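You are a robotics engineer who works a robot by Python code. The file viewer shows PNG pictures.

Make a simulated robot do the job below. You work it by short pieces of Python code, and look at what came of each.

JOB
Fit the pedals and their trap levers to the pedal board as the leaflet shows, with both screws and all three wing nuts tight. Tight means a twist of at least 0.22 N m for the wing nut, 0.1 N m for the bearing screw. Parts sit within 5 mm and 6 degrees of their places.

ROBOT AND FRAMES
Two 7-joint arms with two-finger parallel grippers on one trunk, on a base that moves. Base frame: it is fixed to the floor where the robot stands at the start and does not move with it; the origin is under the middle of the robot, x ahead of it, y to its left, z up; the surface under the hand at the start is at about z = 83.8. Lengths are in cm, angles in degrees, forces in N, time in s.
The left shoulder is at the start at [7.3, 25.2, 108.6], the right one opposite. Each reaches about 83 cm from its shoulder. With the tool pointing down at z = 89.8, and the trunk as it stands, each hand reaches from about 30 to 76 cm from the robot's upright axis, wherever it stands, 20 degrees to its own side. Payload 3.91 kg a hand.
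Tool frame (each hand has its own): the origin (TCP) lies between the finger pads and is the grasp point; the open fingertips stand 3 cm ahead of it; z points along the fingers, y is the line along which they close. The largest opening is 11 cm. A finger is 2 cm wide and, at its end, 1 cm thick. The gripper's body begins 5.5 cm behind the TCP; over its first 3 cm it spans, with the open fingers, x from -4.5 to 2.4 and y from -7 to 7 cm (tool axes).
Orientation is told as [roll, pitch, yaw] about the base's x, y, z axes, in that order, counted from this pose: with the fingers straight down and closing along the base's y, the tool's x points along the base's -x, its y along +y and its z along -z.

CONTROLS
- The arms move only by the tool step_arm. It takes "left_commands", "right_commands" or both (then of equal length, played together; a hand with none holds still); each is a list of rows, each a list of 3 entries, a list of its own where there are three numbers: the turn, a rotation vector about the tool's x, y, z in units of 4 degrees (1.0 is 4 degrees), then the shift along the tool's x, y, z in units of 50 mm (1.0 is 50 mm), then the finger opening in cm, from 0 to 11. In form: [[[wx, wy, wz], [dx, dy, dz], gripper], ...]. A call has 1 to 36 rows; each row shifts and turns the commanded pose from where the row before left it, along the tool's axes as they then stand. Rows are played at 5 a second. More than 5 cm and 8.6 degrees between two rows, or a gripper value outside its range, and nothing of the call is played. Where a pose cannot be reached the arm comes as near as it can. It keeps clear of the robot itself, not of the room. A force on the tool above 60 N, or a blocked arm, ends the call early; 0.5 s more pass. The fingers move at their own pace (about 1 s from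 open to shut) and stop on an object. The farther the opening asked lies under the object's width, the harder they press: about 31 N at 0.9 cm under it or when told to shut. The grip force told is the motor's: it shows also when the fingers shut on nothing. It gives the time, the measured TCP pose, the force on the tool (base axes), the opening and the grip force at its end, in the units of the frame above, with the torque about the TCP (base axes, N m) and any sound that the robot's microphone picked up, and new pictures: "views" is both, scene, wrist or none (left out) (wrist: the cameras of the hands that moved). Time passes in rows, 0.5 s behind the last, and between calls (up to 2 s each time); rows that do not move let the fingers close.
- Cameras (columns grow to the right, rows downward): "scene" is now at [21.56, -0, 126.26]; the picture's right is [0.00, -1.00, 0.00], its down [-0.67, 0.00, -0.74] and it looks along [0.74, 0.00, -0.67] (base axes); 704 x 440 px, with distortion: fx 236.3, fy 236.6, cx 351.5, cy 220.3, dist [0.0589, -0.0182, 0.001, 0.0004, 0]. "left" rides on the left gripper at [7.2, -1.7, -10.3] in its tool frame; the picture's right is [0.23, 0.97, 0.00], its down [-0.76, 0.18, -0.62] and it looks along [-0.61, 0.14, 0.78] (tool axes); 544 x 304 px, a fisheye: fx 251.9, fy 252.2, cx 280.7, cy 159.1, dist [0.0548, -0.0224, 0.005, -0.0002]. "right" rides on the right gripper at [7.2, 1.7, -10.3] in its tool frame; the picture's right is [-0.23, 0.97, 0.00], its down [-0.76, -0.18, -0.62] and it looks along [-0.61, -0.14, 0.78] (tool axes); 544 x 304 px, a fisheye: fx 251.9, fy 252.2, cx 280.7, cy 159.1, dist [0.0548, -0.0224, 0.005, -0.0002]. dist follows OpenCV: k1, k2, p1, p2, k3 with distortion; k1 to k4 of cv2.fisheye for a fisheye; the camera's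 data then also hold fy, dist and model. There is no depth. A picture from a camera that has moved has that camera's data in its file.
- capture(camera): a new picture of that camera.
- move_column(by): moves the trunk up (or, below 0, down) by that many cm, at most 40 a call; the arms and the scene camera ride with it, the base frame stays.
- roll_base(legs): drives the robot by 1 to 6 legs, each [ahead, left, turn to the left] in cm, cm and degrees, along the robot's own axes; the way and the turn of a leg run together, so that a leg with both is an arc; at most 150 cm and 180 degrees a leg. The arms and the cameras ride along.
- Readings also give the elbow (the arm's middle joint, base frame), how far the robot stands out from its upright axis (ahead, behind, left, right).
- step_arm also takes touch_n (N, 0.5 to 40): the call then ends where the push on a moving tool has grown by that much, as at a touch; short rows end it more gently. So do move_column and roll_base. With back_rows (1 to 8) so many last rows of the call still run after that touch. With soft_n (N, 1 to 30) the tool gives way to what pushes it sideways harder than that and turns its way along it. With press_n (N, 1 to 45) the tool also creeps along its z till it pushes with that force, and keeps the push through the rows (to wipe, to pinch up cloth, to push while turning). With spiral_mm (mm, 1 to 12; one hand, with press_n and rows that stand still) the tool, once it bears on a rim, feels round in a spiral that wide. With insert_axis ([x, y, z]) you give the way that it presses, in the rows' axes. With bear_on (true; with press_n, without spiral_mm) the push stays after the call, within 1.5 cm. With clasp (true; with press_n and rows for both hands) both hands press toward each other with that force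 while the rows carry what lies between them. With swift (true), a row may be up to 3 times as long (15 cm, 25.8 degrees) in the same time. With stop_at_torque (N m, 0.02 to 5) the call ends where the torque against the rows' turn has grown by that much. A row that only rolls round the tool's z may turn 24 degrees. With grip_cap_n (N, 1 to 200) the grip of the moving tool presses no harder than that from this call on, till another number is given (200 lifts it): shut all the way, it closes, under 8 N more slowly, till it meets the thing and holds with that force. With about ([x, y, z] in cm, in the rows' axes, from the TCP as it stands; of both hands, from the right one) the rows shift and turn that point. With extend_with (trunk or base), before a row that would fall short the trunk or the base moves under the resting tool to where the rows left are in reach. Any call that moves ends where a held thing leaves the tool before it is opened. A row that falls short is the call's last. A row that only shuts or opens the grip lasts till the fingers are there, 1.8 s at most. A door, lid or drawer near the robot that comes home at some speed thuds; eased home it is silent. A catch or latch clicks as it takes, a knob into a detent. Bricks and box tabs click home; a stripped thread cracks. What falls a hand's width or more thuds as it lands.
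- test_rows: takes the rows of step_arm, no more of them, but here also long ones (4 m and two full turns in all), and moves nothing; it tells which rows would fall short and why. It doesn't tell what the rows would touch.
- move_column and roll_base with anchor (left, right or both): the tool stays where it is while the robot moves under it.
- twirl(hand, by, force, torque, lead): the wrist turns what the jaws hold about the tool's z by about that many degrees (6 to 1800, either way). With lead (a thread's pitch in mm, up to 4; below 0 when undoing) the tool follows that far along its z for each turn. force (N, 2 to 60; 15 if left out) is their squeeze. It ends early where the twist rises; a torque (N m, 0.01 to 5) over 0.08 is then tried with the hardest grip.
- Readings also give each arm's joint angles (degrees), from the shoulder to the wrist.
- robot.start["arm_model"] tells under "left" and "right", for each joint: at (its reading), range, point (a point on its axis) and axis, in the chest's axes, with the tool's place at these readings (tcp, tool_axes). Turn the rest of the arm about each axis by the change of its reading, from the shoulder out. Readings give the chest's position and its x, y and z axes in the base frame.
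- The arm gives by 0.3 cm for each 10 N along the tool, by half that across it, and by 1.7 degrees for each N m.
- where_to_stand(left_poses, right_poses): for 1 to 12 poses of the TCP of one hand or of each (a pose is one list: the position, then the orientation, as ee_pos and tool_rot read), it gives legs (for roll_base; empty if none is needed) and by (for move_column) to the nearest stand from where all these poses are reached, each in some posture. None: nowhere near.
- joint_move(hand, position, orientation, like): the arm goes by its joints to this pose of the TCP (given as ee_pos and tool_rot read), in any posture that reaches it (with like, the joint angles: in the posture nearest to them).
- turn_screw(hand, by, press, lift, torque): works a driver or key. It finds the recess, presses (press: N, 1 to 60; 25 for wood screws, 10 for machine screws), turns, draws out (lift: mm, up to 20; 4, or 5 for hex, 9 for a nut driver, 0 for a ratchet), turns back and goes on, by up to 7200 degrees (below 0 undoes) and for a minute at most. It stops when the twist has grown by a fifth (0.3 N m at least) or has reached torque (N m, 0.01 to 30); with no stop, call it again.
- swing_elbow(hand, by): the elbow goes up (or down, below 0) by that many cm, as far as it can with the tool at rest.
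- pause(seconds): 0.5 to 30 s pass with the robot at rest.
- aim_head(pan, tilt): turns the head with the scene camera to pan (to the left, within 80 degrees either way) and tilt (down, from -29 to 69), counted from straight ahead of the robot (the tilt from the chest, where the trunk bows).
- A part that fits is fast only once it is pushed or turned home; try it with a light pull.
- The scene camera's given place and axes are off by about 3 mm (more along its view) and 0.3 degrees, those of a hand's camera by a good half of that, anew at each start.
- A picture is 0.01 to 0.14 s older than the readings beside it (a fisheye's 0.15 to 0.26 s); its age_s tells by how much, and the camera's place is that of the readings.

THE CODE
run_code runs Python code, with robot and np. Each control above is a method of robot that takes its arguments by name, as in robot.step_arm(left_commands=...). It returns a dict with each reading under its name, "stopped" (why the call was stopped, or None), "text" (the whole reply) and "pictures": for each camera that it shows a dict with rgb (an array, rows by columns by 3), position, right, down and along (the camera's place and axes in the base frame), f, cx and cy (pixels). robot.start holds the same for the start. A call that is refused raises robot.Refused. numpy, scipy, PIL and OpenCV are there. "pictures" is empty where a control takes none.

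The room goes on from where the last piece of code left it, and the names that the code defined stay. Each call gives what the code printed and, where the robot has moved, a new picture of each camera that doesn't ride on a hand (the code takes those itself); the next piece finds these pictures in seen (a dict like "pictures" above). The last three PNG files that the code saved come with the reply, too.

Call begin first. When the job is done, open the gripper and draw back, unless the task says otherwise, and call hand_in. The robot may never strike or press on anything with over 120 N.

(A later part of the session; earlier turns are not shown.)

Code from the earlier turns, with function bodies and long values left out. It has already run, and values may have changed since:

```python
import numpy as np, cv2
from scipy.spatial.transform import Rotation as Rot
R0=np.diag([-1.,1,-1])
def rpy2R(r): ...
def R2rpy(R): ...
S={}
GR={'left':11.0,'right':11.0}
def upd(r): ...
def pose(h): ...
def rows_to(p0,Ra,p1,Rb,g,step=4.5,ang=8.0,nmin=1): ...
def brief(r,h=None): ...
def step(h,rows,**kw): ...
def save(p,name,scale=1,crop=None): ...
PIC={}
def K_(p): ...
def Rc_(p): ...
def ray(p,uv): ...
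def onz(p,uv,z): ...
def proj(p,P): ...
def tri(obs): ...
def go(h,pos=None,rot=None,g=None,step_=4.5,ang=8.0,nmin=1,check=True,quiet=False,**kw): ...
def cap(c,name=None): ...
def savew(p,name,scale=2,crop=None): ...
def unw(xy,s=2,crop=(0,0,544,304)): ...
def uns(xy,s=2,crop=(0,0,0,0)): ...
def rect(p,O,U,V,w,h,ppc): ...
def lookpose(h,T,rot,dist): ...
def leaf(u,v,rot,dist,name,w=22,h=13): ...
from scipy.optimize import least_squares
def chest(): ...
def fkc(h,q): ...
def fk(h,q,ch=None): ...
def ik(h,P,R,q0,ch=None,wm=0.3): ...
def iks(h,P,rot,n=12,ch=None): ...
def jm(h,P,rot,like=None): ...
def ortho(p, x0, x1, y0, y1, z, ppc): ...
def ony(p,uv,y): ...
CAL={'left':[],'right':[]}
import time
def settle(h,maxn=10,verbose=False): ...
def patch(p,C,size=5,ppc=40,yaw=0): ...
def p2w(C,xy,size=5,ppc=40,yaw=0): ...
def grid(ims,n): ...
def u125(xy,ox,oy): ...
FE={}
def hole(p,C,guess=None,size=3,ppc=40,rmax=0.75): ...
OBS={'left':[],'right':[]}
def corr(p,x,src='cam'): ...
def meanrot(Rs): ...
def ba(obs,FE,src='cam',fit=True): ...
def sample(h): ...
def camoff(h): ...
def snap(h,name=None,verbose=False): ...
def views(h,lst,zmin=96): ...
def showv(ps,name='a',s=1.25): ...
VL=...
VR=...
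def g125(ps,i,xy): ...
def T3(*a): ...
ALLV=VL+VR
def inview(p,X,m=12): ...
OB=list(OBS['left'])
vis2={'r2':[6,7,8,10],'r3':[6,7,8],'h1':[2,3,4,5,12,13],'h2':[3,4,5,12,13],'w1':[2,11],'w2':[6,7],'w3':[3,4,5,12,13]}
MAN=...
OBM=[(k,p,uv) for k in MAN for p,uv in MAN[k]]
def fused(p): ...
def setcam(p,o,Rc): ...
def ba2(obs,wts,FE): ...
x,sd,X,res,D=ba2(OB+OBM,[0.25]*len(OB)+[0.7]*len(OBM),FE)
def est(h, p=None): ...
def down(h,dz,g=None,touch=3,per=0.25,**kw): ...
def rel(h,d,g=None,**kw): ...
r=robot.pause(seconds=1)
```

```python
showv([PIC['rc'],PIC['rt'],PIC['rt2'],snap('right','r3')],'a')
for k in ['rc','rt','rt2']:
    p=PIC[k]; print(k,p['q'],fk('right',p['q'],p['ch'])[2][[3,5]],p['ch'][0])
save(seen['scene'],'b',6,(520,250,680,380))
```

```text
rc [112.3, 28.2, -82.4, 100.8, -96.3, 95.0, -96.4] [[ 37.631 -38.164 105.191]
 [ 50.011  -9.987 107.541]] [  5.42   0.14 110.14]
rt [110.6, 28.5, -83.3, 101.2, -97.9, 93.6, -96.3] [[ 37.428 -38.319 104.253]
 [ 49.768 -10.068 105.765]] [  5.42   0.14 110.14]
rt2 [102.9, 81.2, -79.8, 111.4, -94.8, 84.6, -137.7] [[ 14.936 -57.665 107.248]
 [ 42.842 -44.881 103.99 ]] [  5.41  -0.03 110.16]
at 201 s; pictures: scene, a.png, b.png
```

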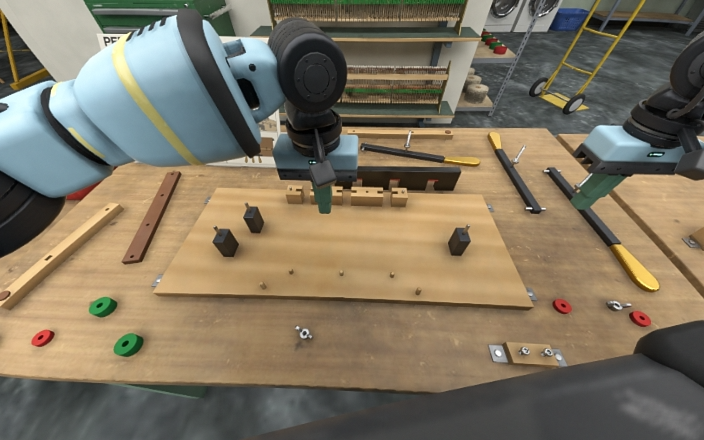

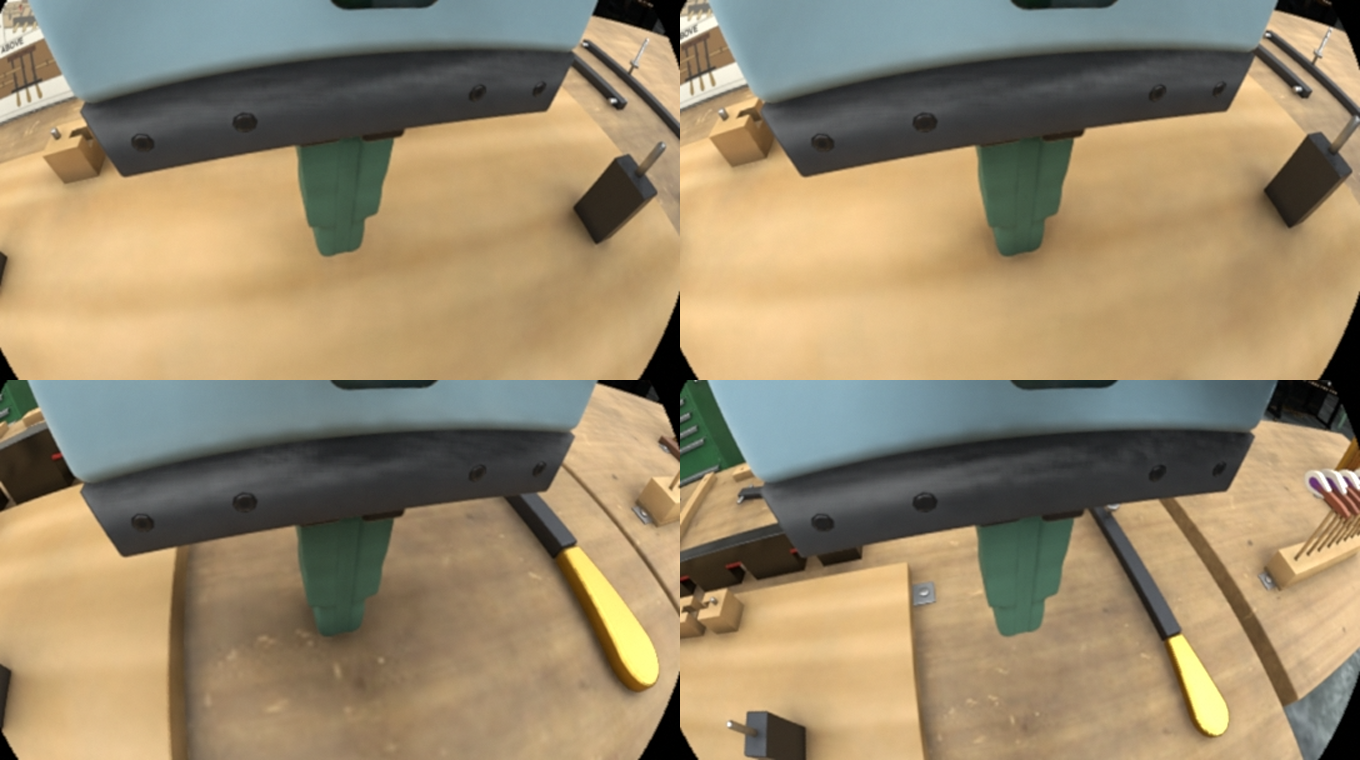

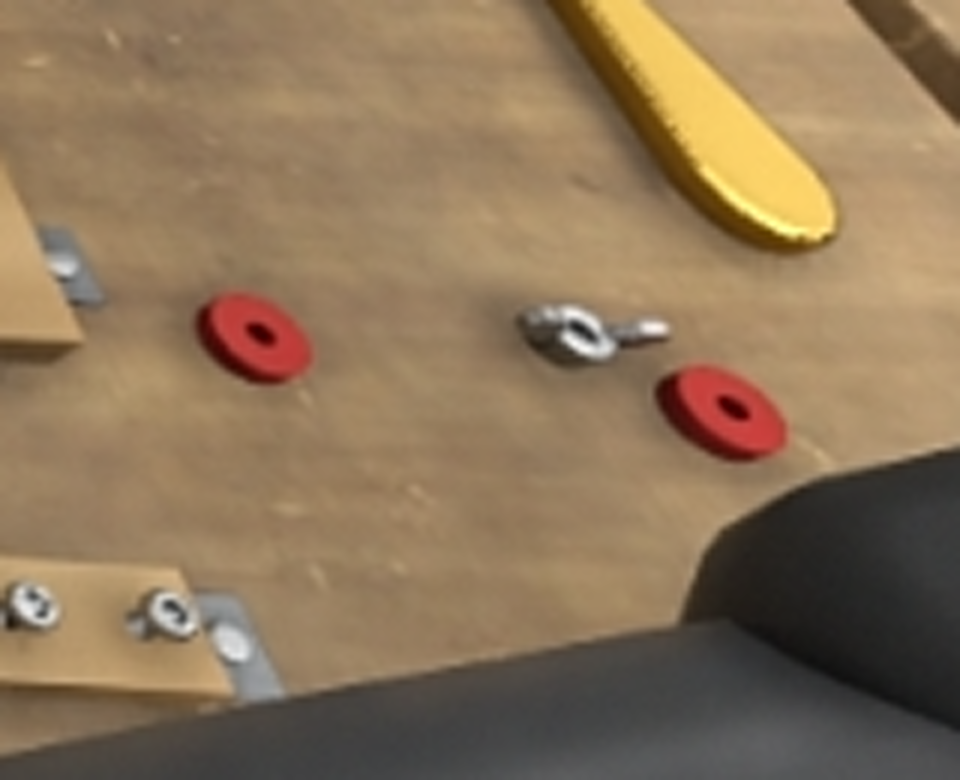

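```python
KNOWN=set(S.keys())
print([k for k in KNOWN if k not in robot.start])
def upd(r):
    for k,v in r.items():
        if k not in('pictures','text'):
            S[k]=v
            if k not in robot.start and 'joints allow' not in k and 'mean' not in k: print('   !!',k,':',v)
    return r
EX={'left':x[:6].copy(),'right':x[6:].copy()}
def cal(p,e=None):
    e=EX[p['h']] if e is None else e; o,Rc=fused(p)
    return setcam(p,o+Rc@e[:3],Rc@Rot.from_rotvec(np.radians(e[3:])).as_matrix())
def toolcam(h,p,e=None):
    # the camera in the tool frame
    e=EX[h] if e is None else e; off,Rt=camoff(h)
    return setcam(p,off+Rt@e[:3],Rt@Rot.from_rotvec(np.radians(e[3:])).as_matrix())
ims=[]
for h,k in (('left','lc'),('right','rc')):
    q=toolcam(h,PIC[k]); im=rect(q,[1.0,3,-4],[0,-1,0],[0,0,1],6,9,90)
    im=np.clip((im/255.)**0.6*255,0,255).astype(np.uint8)
    for yy in range(0,810,30): cv2.line(im,(270,yy),(270,yy+8),(255,0,0),1)
    for zz in (0,3): cv2.line(im,(0,int((zz+4)*90)),(60,int((zz+4)*90)),(255,0,0),1)
    ims.append(im)
save(np.hstack(ims),'a')
ims=[]
for p in VR[:3]+[PIC['rt2'],PIC['r3']]+[PIC['rt2']]: ims.append(ortho(cal(p),20,52,-62,-30,82,14))
save(grid(ims,3),'b')
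```

```text
['right_mean force', "right joints allow a turn about the tool's z of", "left joints allow a turn about the tool's z of", 'stopped in row 10 (left hand)', 'stopped in row 9 (right hand)', 'right hand out of reach, approached as far as the arm can', 'left_mean force']
at 201 s; pictures: a.png, b.png
```

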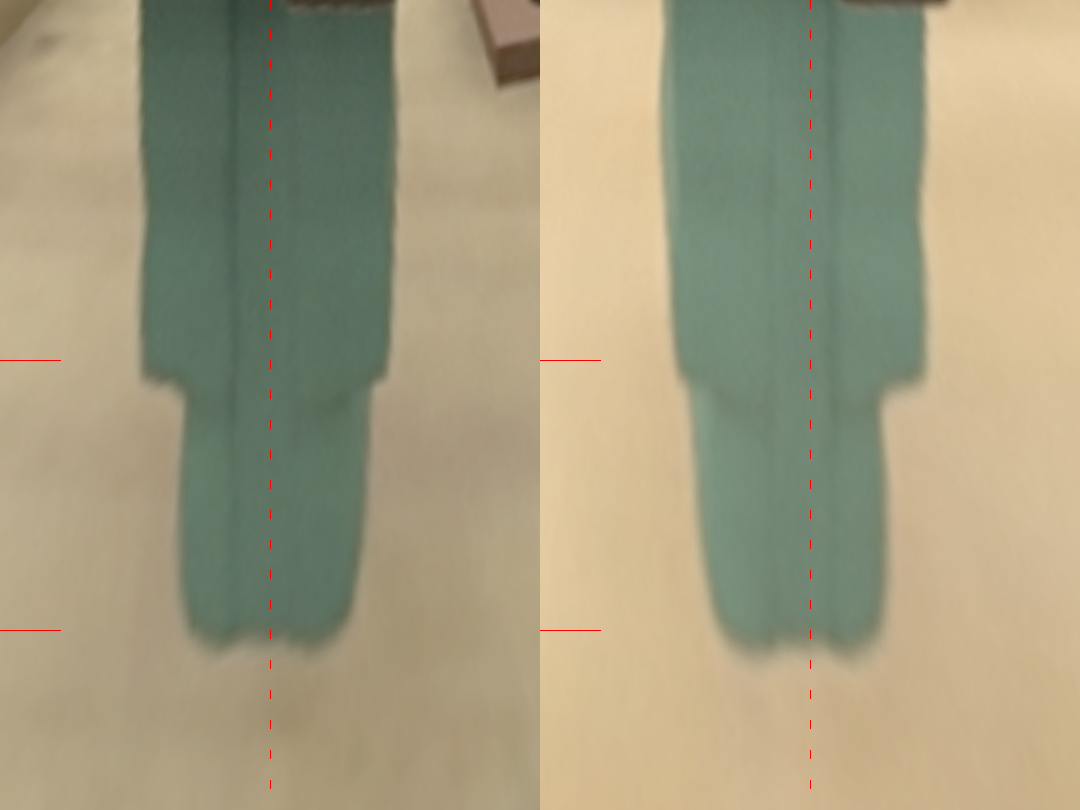

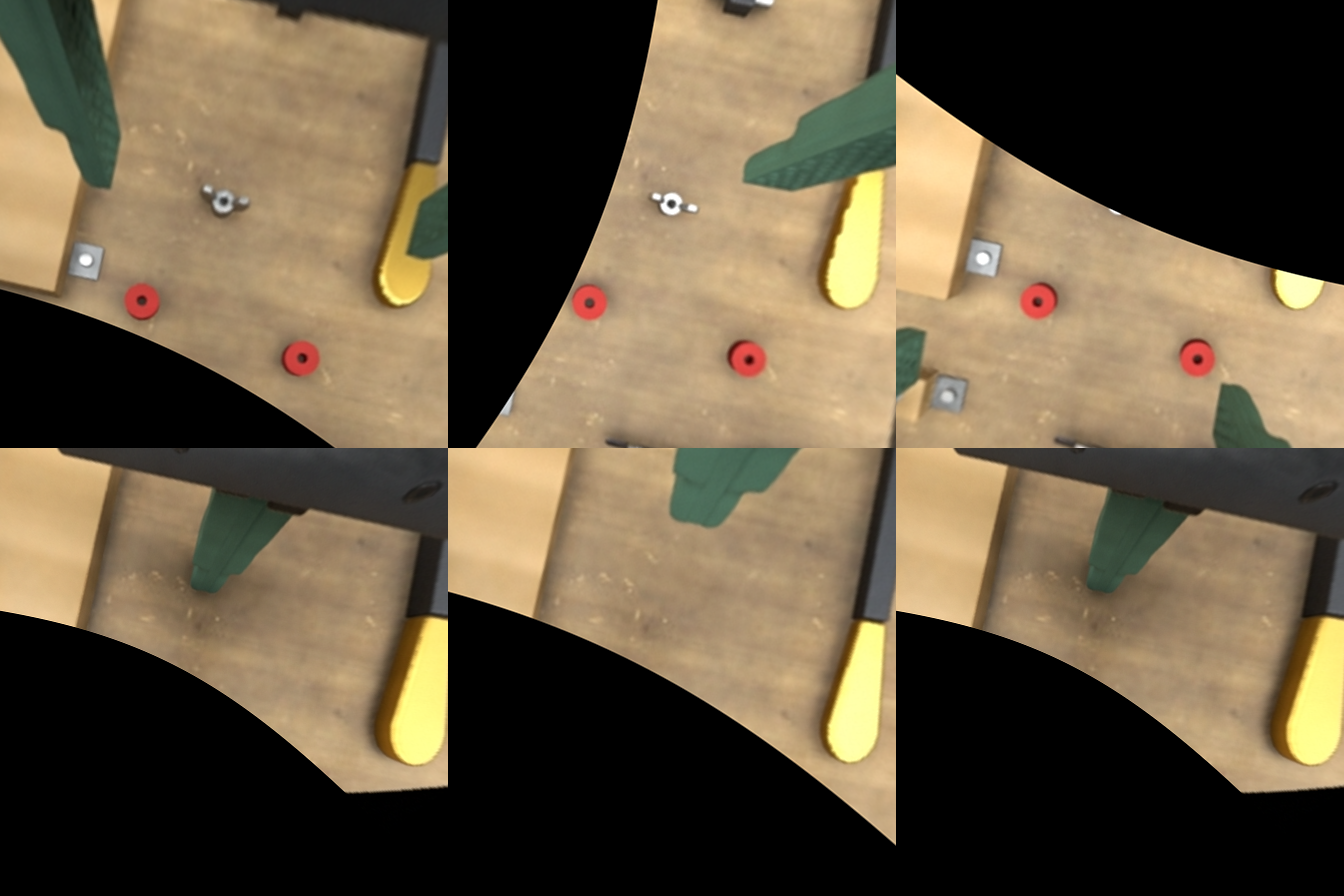

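```python
go('left',[45,38,100],[0,0,-12],g=11,quiet=True)
GR['right']=11
VR2=views('right',[((37,-46,82),[0,-25,-12],24),((36,-46,82),[0,-25,-100],22),((33,-48,82),[0,-20,-190],20),((22,-55,83),[0,-5,-190],23),((24,-32,85),[0,-15,-190],21),((52,-63,84),[0,-5,-100],28),((62,-56,84),[0,-20,-60],30),((38,-58,84),[0,-5,-100],24)],95)
showv(VR2)
```

```text
NOT MOVED: right hand would fall short: row 4 (row 4: joint 4 at its end (1 is at the shoulder); short by 0.4 cm and 1.0 degrees; the last pose is in reach with the trunk moved by -5.0 cm; with extend_with the robot looks for a place from which the rows are in reach)
[36.61, -42.39, 94.92] [0.1, -24.9, -100.1] [118.0, 77.8, -83.7, 130.2, -99.9, 115.5, -30.7]
[34.31, -48.32, 95.07] [0.1, -20.1, 170.0] [120.6, 87.7, -86.9, 110.0, -77.2, 110.9, 34.8]
[22.15, -54.84, 94.92] [0.1, -5.1, 170.0] [116.5, 120.0, -79.0, 125.9, -82.6, 100.0, 16.4]
NOT MOVED: right hand would fall short: row 5, 6 (row 5: joint 4 at its end (1 is at the shoulder); short by 1.0 cm and 0.0 degrees; the last pose is in reach with the trunk moved by -10.0 cm; with extend_with the robot looks for a place from which the rows are in reach)
[52.64, -61.4, 100.6] [-0.2, -5.0, -100.3] [123.9, 64.5, -71.7, 60.4, -104.7, 109.2, -87.0]
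[59.02, -49.45, 101.05] [0.4, -20.0, -59.9] [123.1, 58.3, -74.4, 80.1, -112.2, 103.0, -103.8]
[38.35, -57.68, 96.94] [0.2, -5.2, -100.1] [112.6, 92.8, -69.1, 103.1, -91.8, 103.7, -70.4]
at 226 s; pictures: scene, a.png
```

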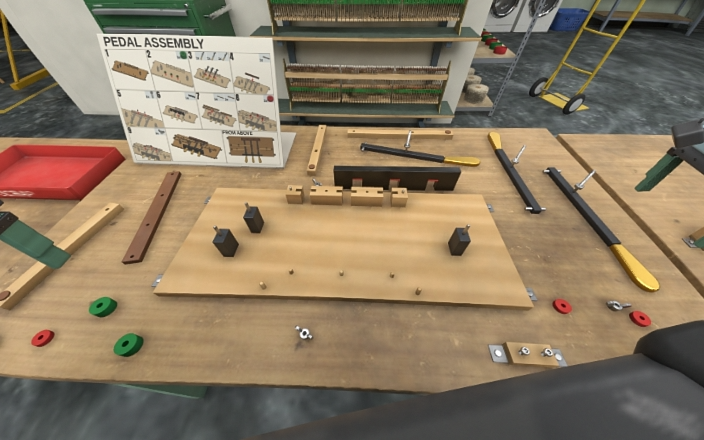

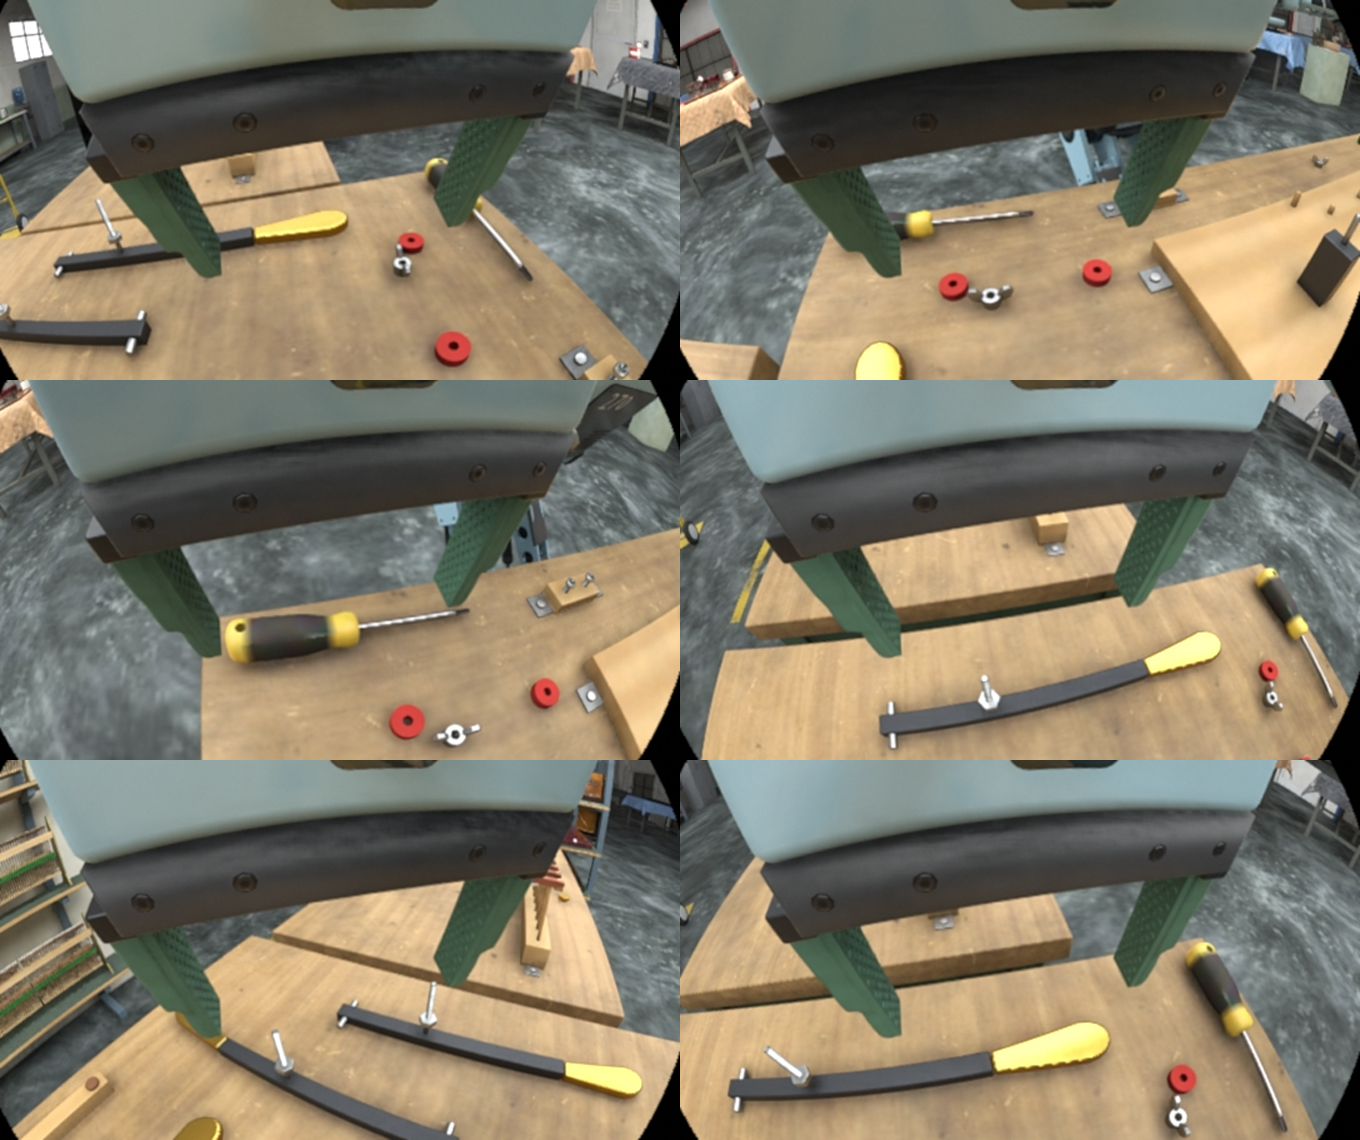

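```python
BY=np.radians(-12.4); BO=np.array([41.9,-3.25,83.8])
bx=np.array([np.cos(BY),np.sin(BY),0]); by=np.array([-np.sin(BY),np.cos(BY),0])
def woodmask(im):
    hsv=cv2.cvtColor(im,cv2.COLOR_RGB2HSV).astype(int)
    return (hsv[...,0]>8)&(hsv[...,0]<25)&(hsv[...,1]>50)&(hsv[...,1]<135)&(hsv[...,2]>85)
def texmatch(ps,x0,x1,y0,y1,tag,ppc=16,hw=20,sr=9):
    O=[];M=[]
    for p in ps:
        im=ortho(cal(p),x0,x1,y0,y1,82,ppc); g=im.astype(np.float32).mean(2)
        m=woodmask(im)
        yy,xx=np.mgrid[:g.shape[0],:g.shape[1]]; W=np.stack([x1-(yy+.5)/ppc,y1-(xx+.5)/ppc,0*yy+82.],-1)
        u=(W-BO)@bx; v=(W-BO)@by
        m&=~((u>-8)&(u<26)&(abs(v)<35.5)); m&=(u>-16)
        m&=np.linalg.norm(W-p['position'],axis=-1)<34
        M.append(cv2.erode(m.astype(np.uint8),np.ones((2*hw+5,2*hw+5)))>0)
        O.append(cv2.GaussianBlur(g,(0,0),1.6)-cv2.GaussianBlur(g,(0,0),7))
    out=[];used=[];FEt={}
    for a in range(len(ps)):
        pts=cv2.goodFeaturesToTrack(O[a],25,0.08,25,mask=M[a].astype(np.uint8),blockSize=15)
        if pts is None: continue
        for x,y in pts.reshape(-1,2).astype(int):
            if any(np.hypot(x-u,y-v)<25 for u,v in used): continue
            if min(x,y)<hw+sr or x>=O[a].shape[1]-hw-sr or y>=O[a].shape[0]-hw-sr: continue
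            t=O[a][y-hw:y+hw+1,x-hw:x+hw+1]; obs=[(a,x,y)]
            for b in range(len(ps)):
                if b==a or not M[b][y,x]: continue
                c=cv2.matchTemplate(O[b][y-hw-sr:y+hw+sr+1,x-hw-sr:x+hw+sr+1],t,cv2.TM_CCOEFF_NORMED)
                j,i=np.unravel_index(c.argmax(),c.shape)
                if c[j,i]<0.78 or i in(0,2*sr) or j in(0,2*sr): continue
                dx=.5*(c[j,i-1]-c[j,i+1])/(c[j,i-1]-2*c[j,i]+c[j,i+1]); dy=.5*(c[j-1,i]-c[j+1,i])/(c[j-1,i]-2*c[j,i]+c[j+1,i])
                obs.append((b,x+i-sr+dx,y+j-sr+dy))
            if len(obs)>=3:
                used.append((x,y)); k=f'T{tag}{len(used)}'
                for b,xx_,yy_ in obs:
                    W=np.array([x1-(yy_+.5)/ppc,y1-(xx_+.5)/ppc,82]); out.append((k,ps[b],proj(cal(ps[b]),W)))
                FEt[k]=W
    return out,FEt
TR_,FEr=texmatch(VR[:3]+VR2+[PIC['rt2'],PIC['r3']],14,70,-72,-34,'r')
TL_,FEl=texmatch(CAL['left']+[PIC['lc'],PIC['lt']],30,68,24,60,'l')
print(len(TR_),len(FEr),len(TL_),len(FEl))
FE.update(X); FE.update(FEr); FE.update(FEl)
# finger mid-line pixels
FM={h:[proj(toolcam(h,PIC[k]),[1.0,3-px/90,z]) for z in(-2,2)] for h,k,px in(('left','lc',264),('right','rc',264))}
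FMP={'left':PIC['lc'],'right':PIC['rc']}
def ba3(obs,wts,FE,x0):
    ks=sorted({o[0] for o in obs}); pics=[]
    for o in obs:
        if not any(o[1] is q for q in pics): pics.append(o[1])
    pi=np.array([[i for i,q in enumerate(pics) if q is o[1]][0] for o in obs]); base=[fused(p) for p in pics]
    nk=len(ks); ki=np.array([ks.index(o[0]) for o in obs]); UV=np.array([o[2] for o in obs]); isT=np.array([k[0]=='T' for k in ks])
    co={h:camoff(h) for h in FM}
    def f(x):
        X=x[12:12+3*nk].reshape(-1,3); D=x[12+3*nk:].reshape(-1,6); r=np.zeros_like(UV)
        for i,p in enumerate(pics):
            e=x[:6] if p['h']=='left' else x[6:12]; o,Rc=base[i]
            q=setcam(p,o+Rc@e[:3]+D[i,:3],Rc@Rot.from_rotvec(np.radians(e[3:]+D[i,3:])).as_matrix())
            m=pi==i; r[m]=proj(q,X[ki[m]])-UV[m]
        fm=[]
        for h,e in(('left',x[:6]),('right',x[6:12])):
            off,Rt=co[h]; q=setcam(FMP[h],off+Rt@e[:3],Rt@Rot.from_rotvec(np.radians(e[3:])).as_matrix())
            d=ray(q,FM[h]); P=q['position']+d*((1.0-q['position'][0])/d[:,0])[:,None]; fm+=list(P[:,1]/0.04)
        return np.r_[(r/np.array(wts)[:,None]).ravel(),x[:12]/0.2,(D/np.array([.05,.05,.05,.07,.07,.07])).ravel(),(X[isT,2]-82)/0.01,fm]
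    s=least_squares(f,np.r_[x0,np.ravel([FE[k] for k in ks]),np.zeros(6*len(pics))],loss='soft_l1',f_scale=2,max_nfev=25)
    cov=np.linalg.inv(s.jac.T@s.jac); sd=np.sqrt(np.diag(cov))
    res=s.fun[:2*len(obs)].reshape(-1,2)*np.array(wts)[:,None]
    return s.x[:12],sd[:12],{k:s.x[12+3*i:15+3*i] for i,k in enumerate(ks)},res,s.x[12+3*nk:].reshape(-1,6),s.fun[-4:]*.04
for k,ii in {'r2':[0,1,2],'r3':[1,2,5]}.items():
    for i in ii:
        Cc=FE[k].copy(); Cc[2]=82.6; q=cal(VR2[i]); uv,d,W=hole(q,Cc); OB.append((k,VR2[i],uv))
t0=time.time()
x,sd,X,res,D,fm=ba3(OB+OBM+TR_+TL_,[0.25]*len(OB)+[0.7]*len(OBM)+[0.4]*len(TR_+TL_),FE,np.r_[EX['left'],EX['right']])
print(x,sd,np.sqrt((res[:len(OB)]**2).mean()),np.sqrt((res[len(OB)+len(OBM):]**2).mean()),D.std(0),fm,time.time()-t0)
for k in X:
    if k[0]!='T': print(k,X[k])
```

```text
231 56 49 11
[-0.044 -0.107 -0.147 -0.097 -0.077  0.106  0.399  0.12   0.07  -0.261 -0.054 -0.173] [0.031 0.045 0.052 0.083 0.082 0.083 0.027 0.04  0.038 0.072 0.073 0.057] 0.2526069838132679 0.33128313491493305 [0.039 0.029 0.081 0.023 0.085 0.028] [0.034 0.04  0.018 0.027] 18.7139835357666
b4 [ 33.341 -36.243  82.267]
c1 [54.054 36.959 82.963]
c2 [62.352 36.943 82.947]
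g1 [40.925 54.242 83.568]
g2 [44.084 37.767 83.569]
g3 [36.763 31.094 83.623]
h1 [62.137 -2.763 86.972]
h2 [ 60.109 -12.076  86.937]
k1 [63.924  5.334 87.622]
k2 [ 58.333 -20.386  87.308]
p1 [44.044  5.953 84.449]
p2 [42.    -3.293 84.272]
p3 [ 39.939 -12.909  83.993]
r1 [40.524 45.283 82.719]
r2 [ 30.377 -40.248  82.761]
r3 [ 26.437 -51.372  82.789]
t2 [56.376 13.043 91.458]
t3 [ 43.68  -26.596  91.416]
w1 [33.132  4.188 82.862]
w2 [ 37.237 -45.888  82.908]
w3 [69.657 -0.867 82.957]
at 226 s; pictures: none, as the robot has not moved
```

```python
EX={'left':x[:6].copy(),'right':x[6:].copy()}; FE.update(X)
BYd=-12.27; BY=np.radians(BYd); bx=np.array([np.cos(BY),np.sin(BY),0]); by=np.array([-np.sin(BY),np.cos(BY),0]); bz=np.array([0,0,1.])
BO=(FE['h1']+FE['h2'])/2; BO[2]=0
def B(u,v,z): return BO+u*bx+v*by+z*bz
def toB(P): d=np.array(P)-BO; return np.array([d@bx,d@by,d[...,2]]).T
for k in 'h1 h2 k1 k2 p1 p2 p3 d1 d2 t1 t2 t3'.split(): print(k,toB(FE[k]))
def bort(p,u0,u1,v0,v1,z,ppc,gridcm=None):
    im=rect(p,B(u1,v1,z),-by,-bx,v1-v0,u1-u0,ppc)
    if gridcm:
        for u in np.arange(np.ceil(u0),u1+.01,gridcm):
            for v in np.arange(np.ceil(v0),v1+.01,gridcm):
                cv2.circle(im,(int(round((v1-v)*ppc-.5)),int(round((u1-u)*ppc-.5))),1,(0,0,255) if (abs(u)>.01 and abs(v)>.01) else (255,0,0),-1)
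    return im
save(np.vstack([bort(cal(p),-3,3,-16,16,87,42,1) for p in [VL[3],VL[4],VL[5],VR[6]]]),'a')
save(np.vstack([bort(cal(p),-24,-17,-16,16,83.8,42,1) for p in [VL[1],VL[2],VR[4],VR[5]]]),'b')
```

```text
h1 [ 0.001  4.766 86.972]
h2 [-0.001 -4.766 86.937]
k1 [ 0.027 13.057 87.622]
k2 [  0.03  -13.263  87.308]
p1 [-19.531   9.437  84.449]
p2 [-19.563  -0.032  84.272]
p3 [-19.534  -9.866  83.993]
d1 [-22.589  13.826  85.677]
d2 [-22.817 -13.612  85.287]
t1 [-14.972  22.396  91.43 ]
t2 [-8.987 18.987 91.458]
t3 [-12.969 -22.445  91.416]
at 226 s; pictures: a.png, b.png
```

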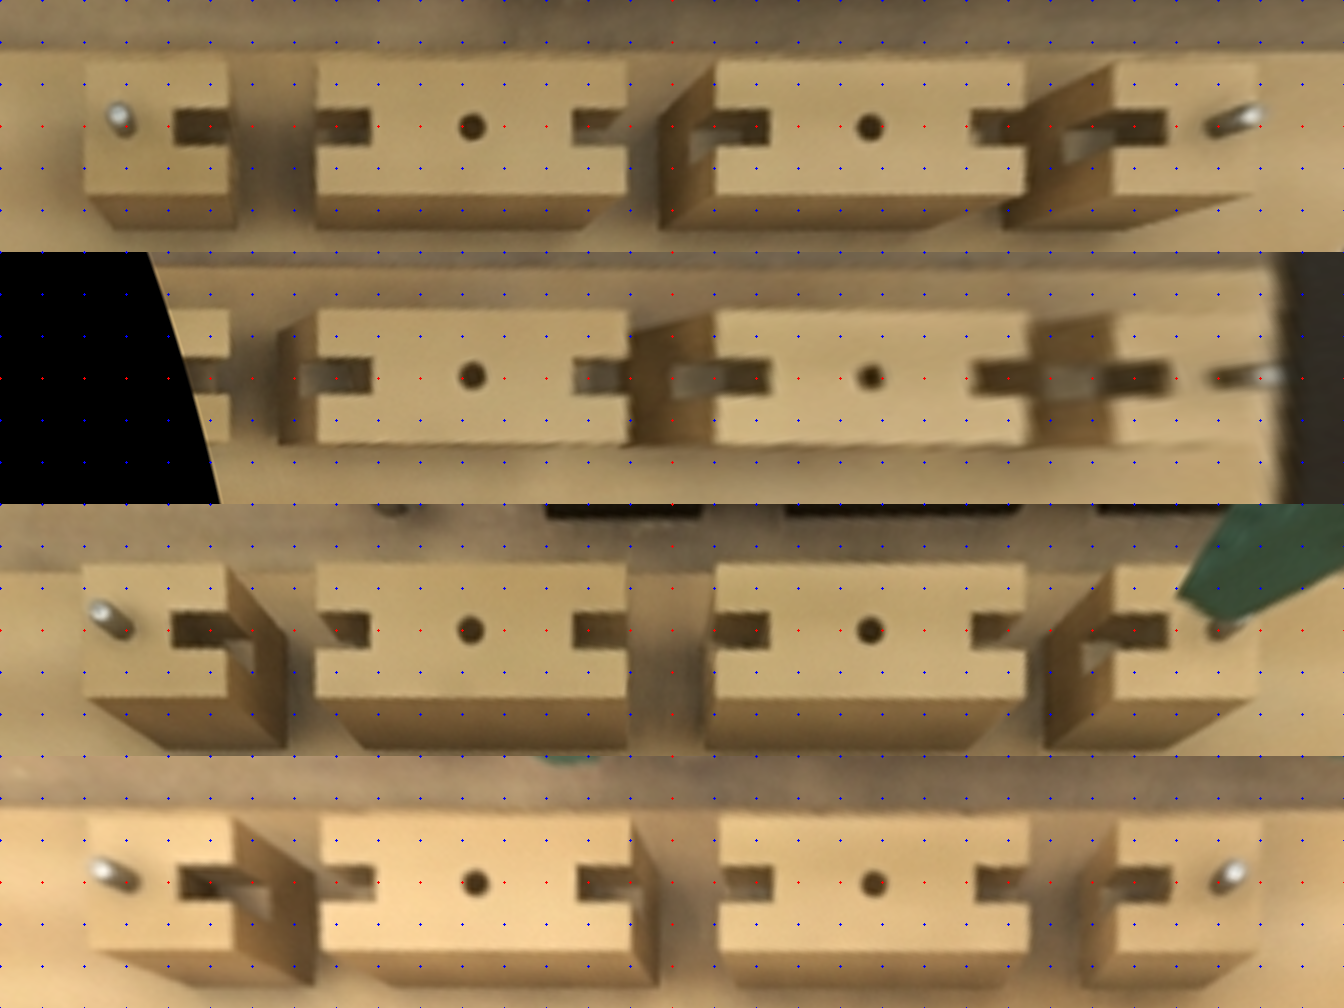

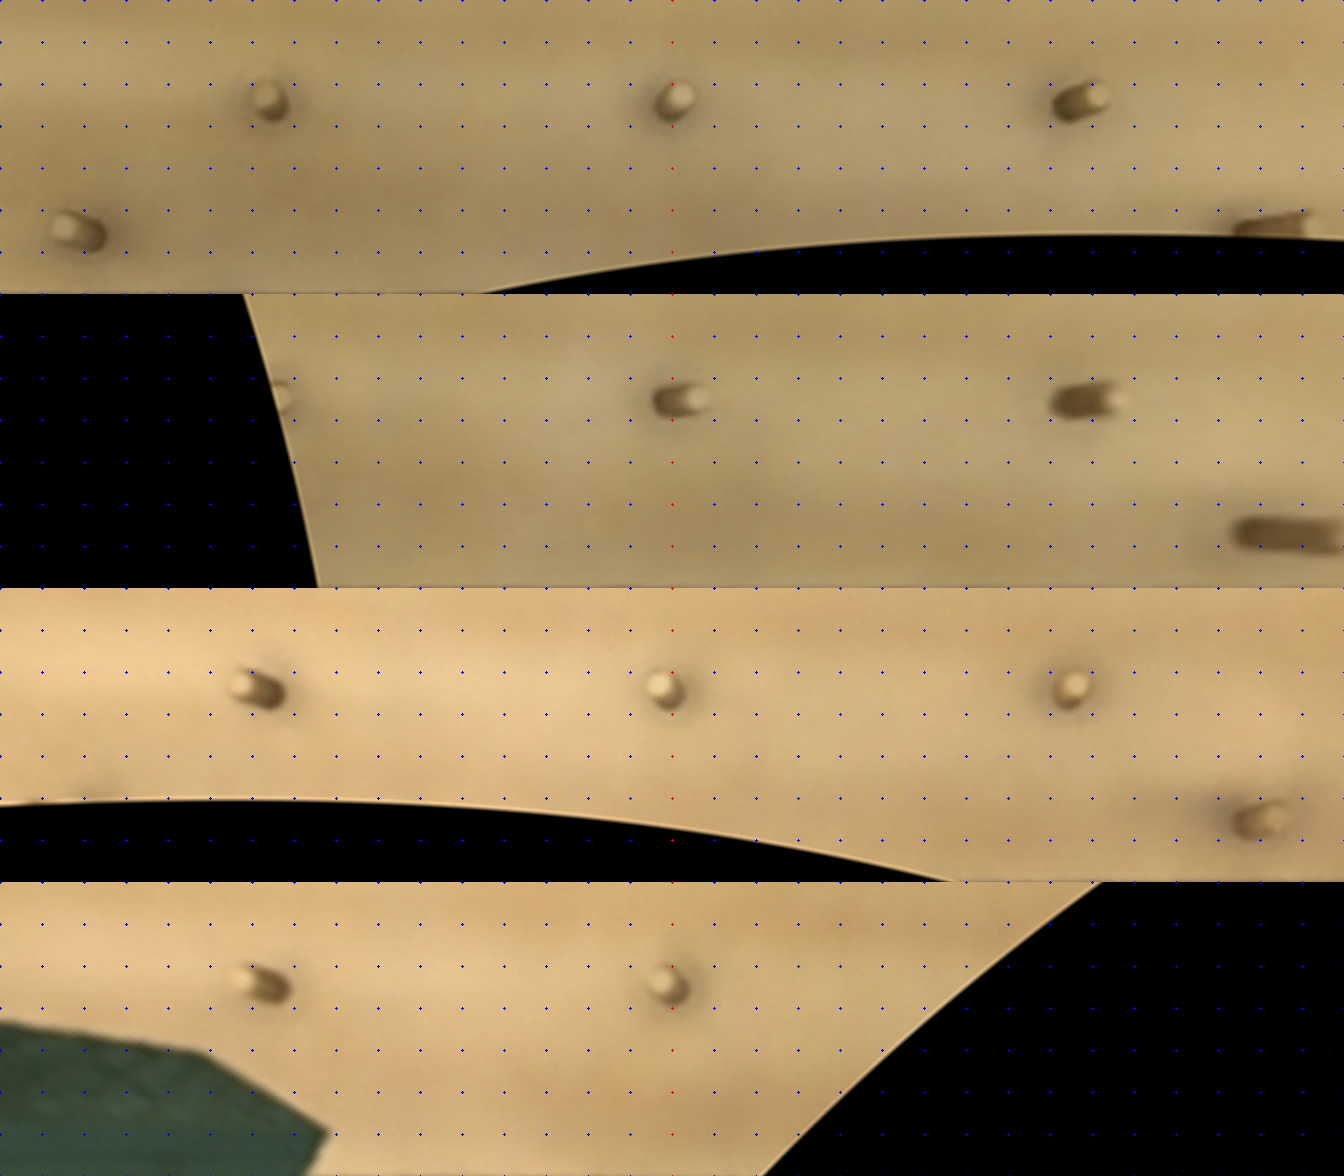

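```python
EST={}
def meas(h,p=None):
    p=p or snap(h); P,R=est(h,p); return P,R,p
def track(h,pred=None,pv=1.0):
    P,R,p=meas(h)
    if pred is not None:
        k=pv/(pv+0.05**2); P=pred[0]+k*(P-pred[0]); v=(1-k)*pv
        if np.linalg.norm(P-pred[0])>0.3: P=est(h,p)[0]; v=0.05**2
    else: v=0.05**2
    EST[h]=(P,R,v); p['est']=(P,R); LAST[h]=p; return p
LAST={}
def asR(rot): return rpy2R(rot) if np.ndim(rot)==1 else np.array(rot)
def mv(h,P=None,rot=None,g=None,tol=None,step_=4.0,ang=8.0,nmin=1,quiet=False,**kw):
    if h not in EST or np.linalg.norm(EST[h][0]-pose(h)[0])>0.3 or Rot.from_matrix(EST[h][1].T@pose(h)[1]).magnitude()>0.01: track(h)
    P=EST[h][0].copy() if P is None else np.array(P,float); R=EST[h][1] if rot is None else asR(rot)
    g=GR[h] if g is None else g
    for it in range(4):
        P0,R0_,v=EST[h]
        rows=rows_to(P0,R0_,P,R,g,step_,ang,nmin if it==0 else 1)
        dist=np.linalg.norm(P-P0)
        if it==0 and (dist>3 or len(rows)>1):
            for a in range(0,1):
                t=robot.test_rows(**{h+'_commands':rows if len(rows)<=36 else rows_to(P0,R0_,P,R,g,20,30)})
                if 'would fall short' in t['text']: raise RuntimeError('NOT MOVED: '+t['text'])
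        GR[h]=g
        for a in range(0,len(rows),36):
            r=step(h,rows[a:a+36],**kw)
            if r['stopped']: break
        if r['stopped']:
            print('STOP',r['stopped']); track(h); break
        track(h,(P,R),v+0.03**2+(0.01*dist)**2)
        e=np.linalg.norm(EST[h][0]-P); ea=np.degrees(Rot.from_matrix(EST[h][1].T@R).magnitude())
        if tol is None or (e<tol and ea<0.2): break
    if not quiet: print(f"{h} at {EST[h][0]} {R2rpy(EST[h][1]).round(2)} F {S.get(h+'_mean force')} w {S[h+'_grip_width']} gf {S[h+'_grasp_force']}")
    return r
def mrel(h,d,**kw):
    if h not in EST: track(h)
    return mv(h,EST[h][0]+np.array(d,float),**kw)
def grip(h,g,**kw):
    GR[h]=g; r=step(h,[[[0,0,0],[0,0,0],g]]*2,**kw); settle(h); print('grip',S[h+'_grip_width'],S[h+'_grasp_force'],S.get(h+'_mean force'),r['stopped'])
    track(h,EST[h][:2] if h in EST else None,0.04**2); return r
def wcam(p):
    # calibrated camera by way of the tracked pose
    if 'est' not in p: return cal(p)
    h=p['h']; P,R=p['est']; q=toolcam(h,p); return setcam(p,P+R@q['position'],R@Rc_(q))
mv('left',[FE['g3'][0],FE['g3'][1],91],[0,0,BYd],g=5.5,tol=0.1)
p=LAST['left']; uv,d,W=hole(wcam(p),[*FE['g3'][:2],83.6]); print(W,d,FE['g3'])
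savew(p,'a',2)
```

```text
left at [36.772 31.082 90.985] [ -0.12  -0.07 -12.52] F [-0.17, -0.24, 0.21] w 5.46 gf 0.1
[36.756 31.044 83.6  ] 0.8800429998464269 [36.763 31.094 83.623]
at 235 s; pictures: scene, a.png
```

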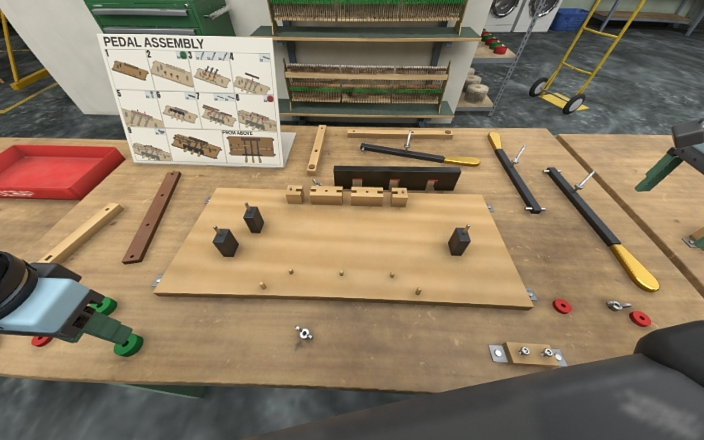

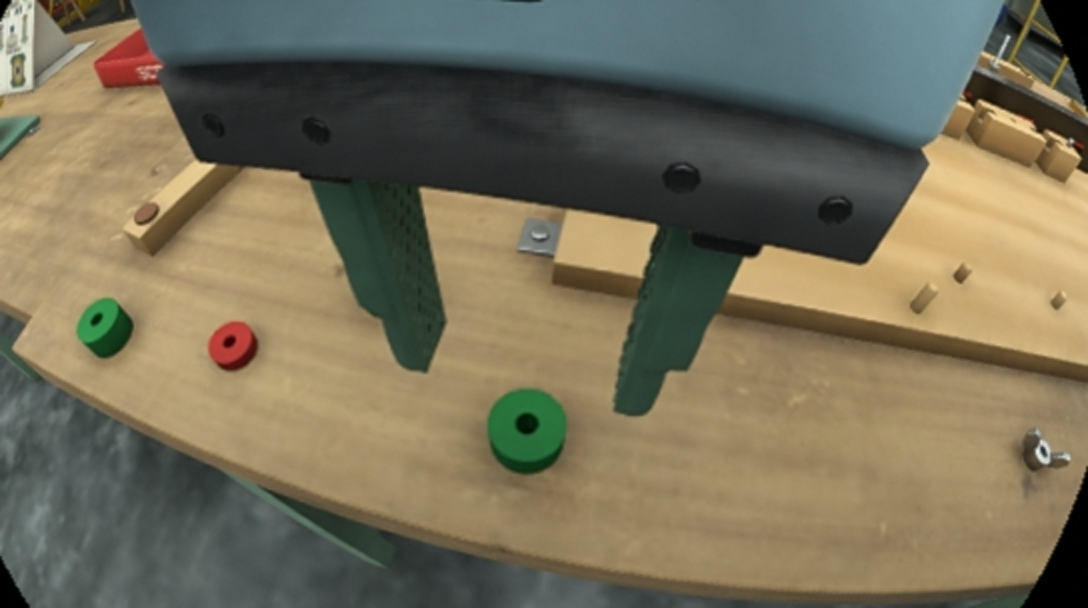

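```python
mv('left',[W[0],W[1],85.3],[0,0,BYd],tol=0.1,step_=2)
grip('left',2.3)
print(S['left_ee_pos'])
mrel('left',[0,0,6],step_=2)
def tpatch(p,h,zt,size=5,ppc=60,C=(0,0)):
    # plane z=zt of the tool frame, seen with -x (ahead) up and +y left
    q=toolcam(h,p); return rect(q,[C[0]-size/2,C[1]+size/2,zt],[0,-1,0],[1,0,0],size,size,ppc)
def flipcam(q):
    # tool frame turned so that z is up: (x,y,z)->(-x,y,-z)
    return setcam(q,R0@q['position'],R0@Rc_(q))
def inhand_hole(h,p,zt,guess=(0,0),rmax=0.75):
    q=flipcam(toolcam(h,p)); uv,d,W=hole(q,[-guess[0],guess[1],-zt],rmax=rmax); return R0@W,d
p=LAST['left']; print(inhand_hole('left',p,1.7))
savew(p,'a',2); save(tpatch(p,'left',1.7,6,100),'b')
```

```text
left at [36.736 31.022 85.275] [ -0.12   0.04 -12.05] F [-0.3, 0.15, 0.21] w 5.46 gf 0.1
grip 2.87 18.8 [0.37, -0.05, 0.14] None
[36.68, 31.04, 85.22]
left at [36.637 31.047 91.234] [ -0.03  -0.26 -12.04] F [0.13, 0.11, -0.27] w 2.87 gf 18.5
(array([-0.068,  0.041,  1.7  ]), np.float64(0.8913942763473603))
at 248 s; pictures: scene, a.png, b.png
```

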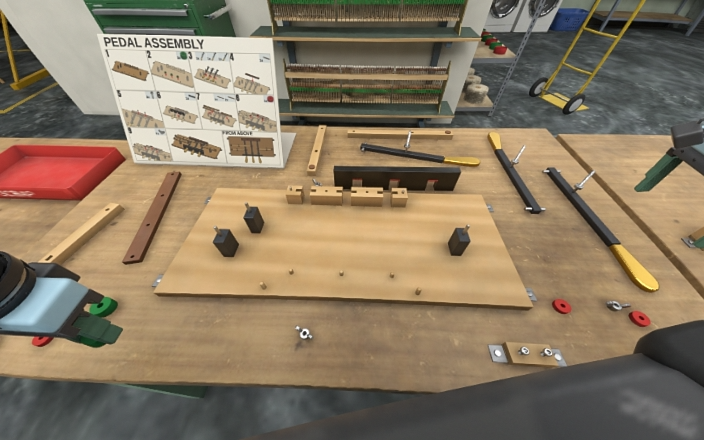

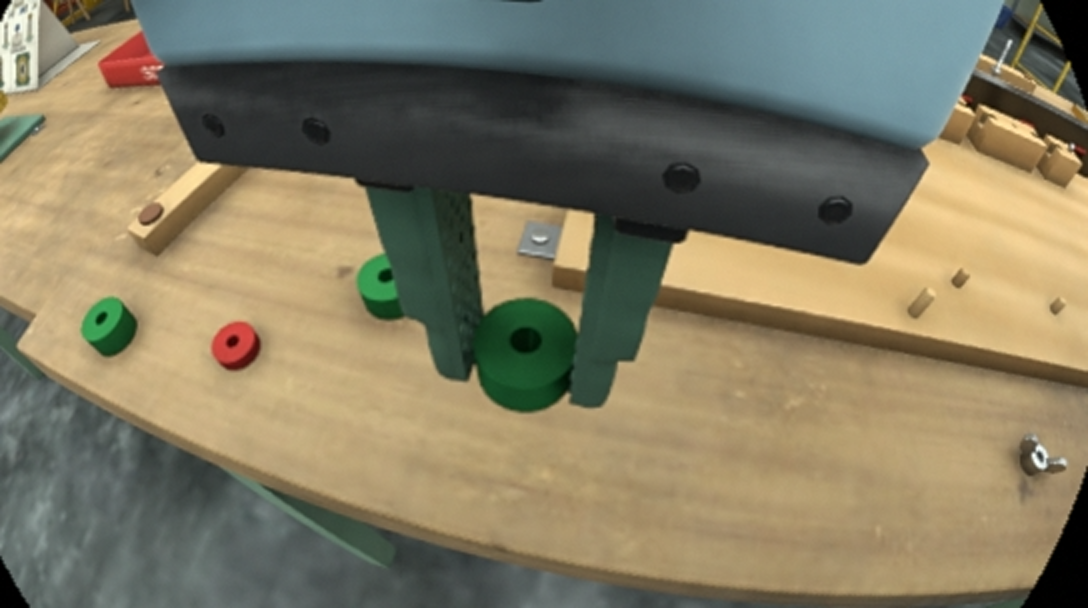

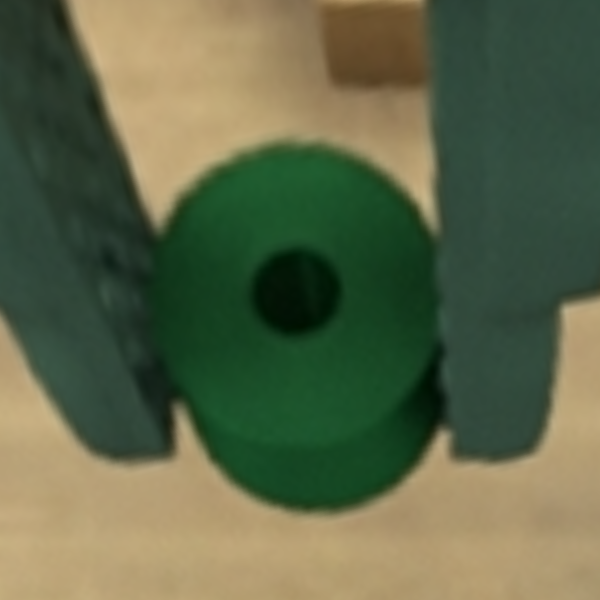

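```python
def over(h,target,off,rot):
    # TCP place that puts the tool-frame point off on target
    return np.array(target)-asR(rot)@np.array(off)
rotB=[0,0,BYd]
mv('left',[37,25,95],rotB,quiet=True)
offf=np.array([-0.05,0.02,3.27])
mv('left',over('left',B(-19.53,-9.5,90),offf,rotB),rotB,quiet=True)
mv('left',over('left',B(-19.53,-9.5,87.6),offf,rotB),rotB,tol=0.08)
def mark(im,p,pts,s=2,crop=(0,0,544,304),flip=True,col=(255,0,0)):
    x0,y0,x1,y1=crop
    for X_ in pts:
        u,v=proj(p,X_)
        a,b=((x1-1-u+.5)*s-.5,(y1-1-v+.5)*s-.5) if flip else ((u-x0+.5)*s-.5,(v-y0+.5)*s-.5)
        cv2.drawMarker(im,(int(round(a)),int(round(b))),col,cv2.MARKER_CROSS,8,1)
    return im
def wimg(p,s=2,crop=(0,0,544,304),pts=(),gamma=1.0):
    x0,y0,x1,y1=crop
    im=cv2.resize(p['rgb'][y0:y1,x0:x1][::-1,::-1],None,fx=s,fy=s,interpolation=cv2.INTER_CUBIC)
    if gamma!=1: im=((im/255.)**gamma*255).astype(np.uint8)
    return mark(im,wcam(p),pts,s,crop) if len(pts) else im
p=LAST['left']
save(wimg(p,5,(170,20,400,170),[B(-19.53,-9.5,z) for z in(83.8,84.8)]),'a')
save(bort(wcam(p),-23,-16,-13,-6,83.8,80,0.5),'b')
```

```text
left at [ 39.955 -12.541  90.889] [ -0.08  -0.11 -12.06] F [-0.11, -0.08, 0.01] w 2.87 gf 19.1
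at 262 s; pictures: scene, a.png, b.png
```

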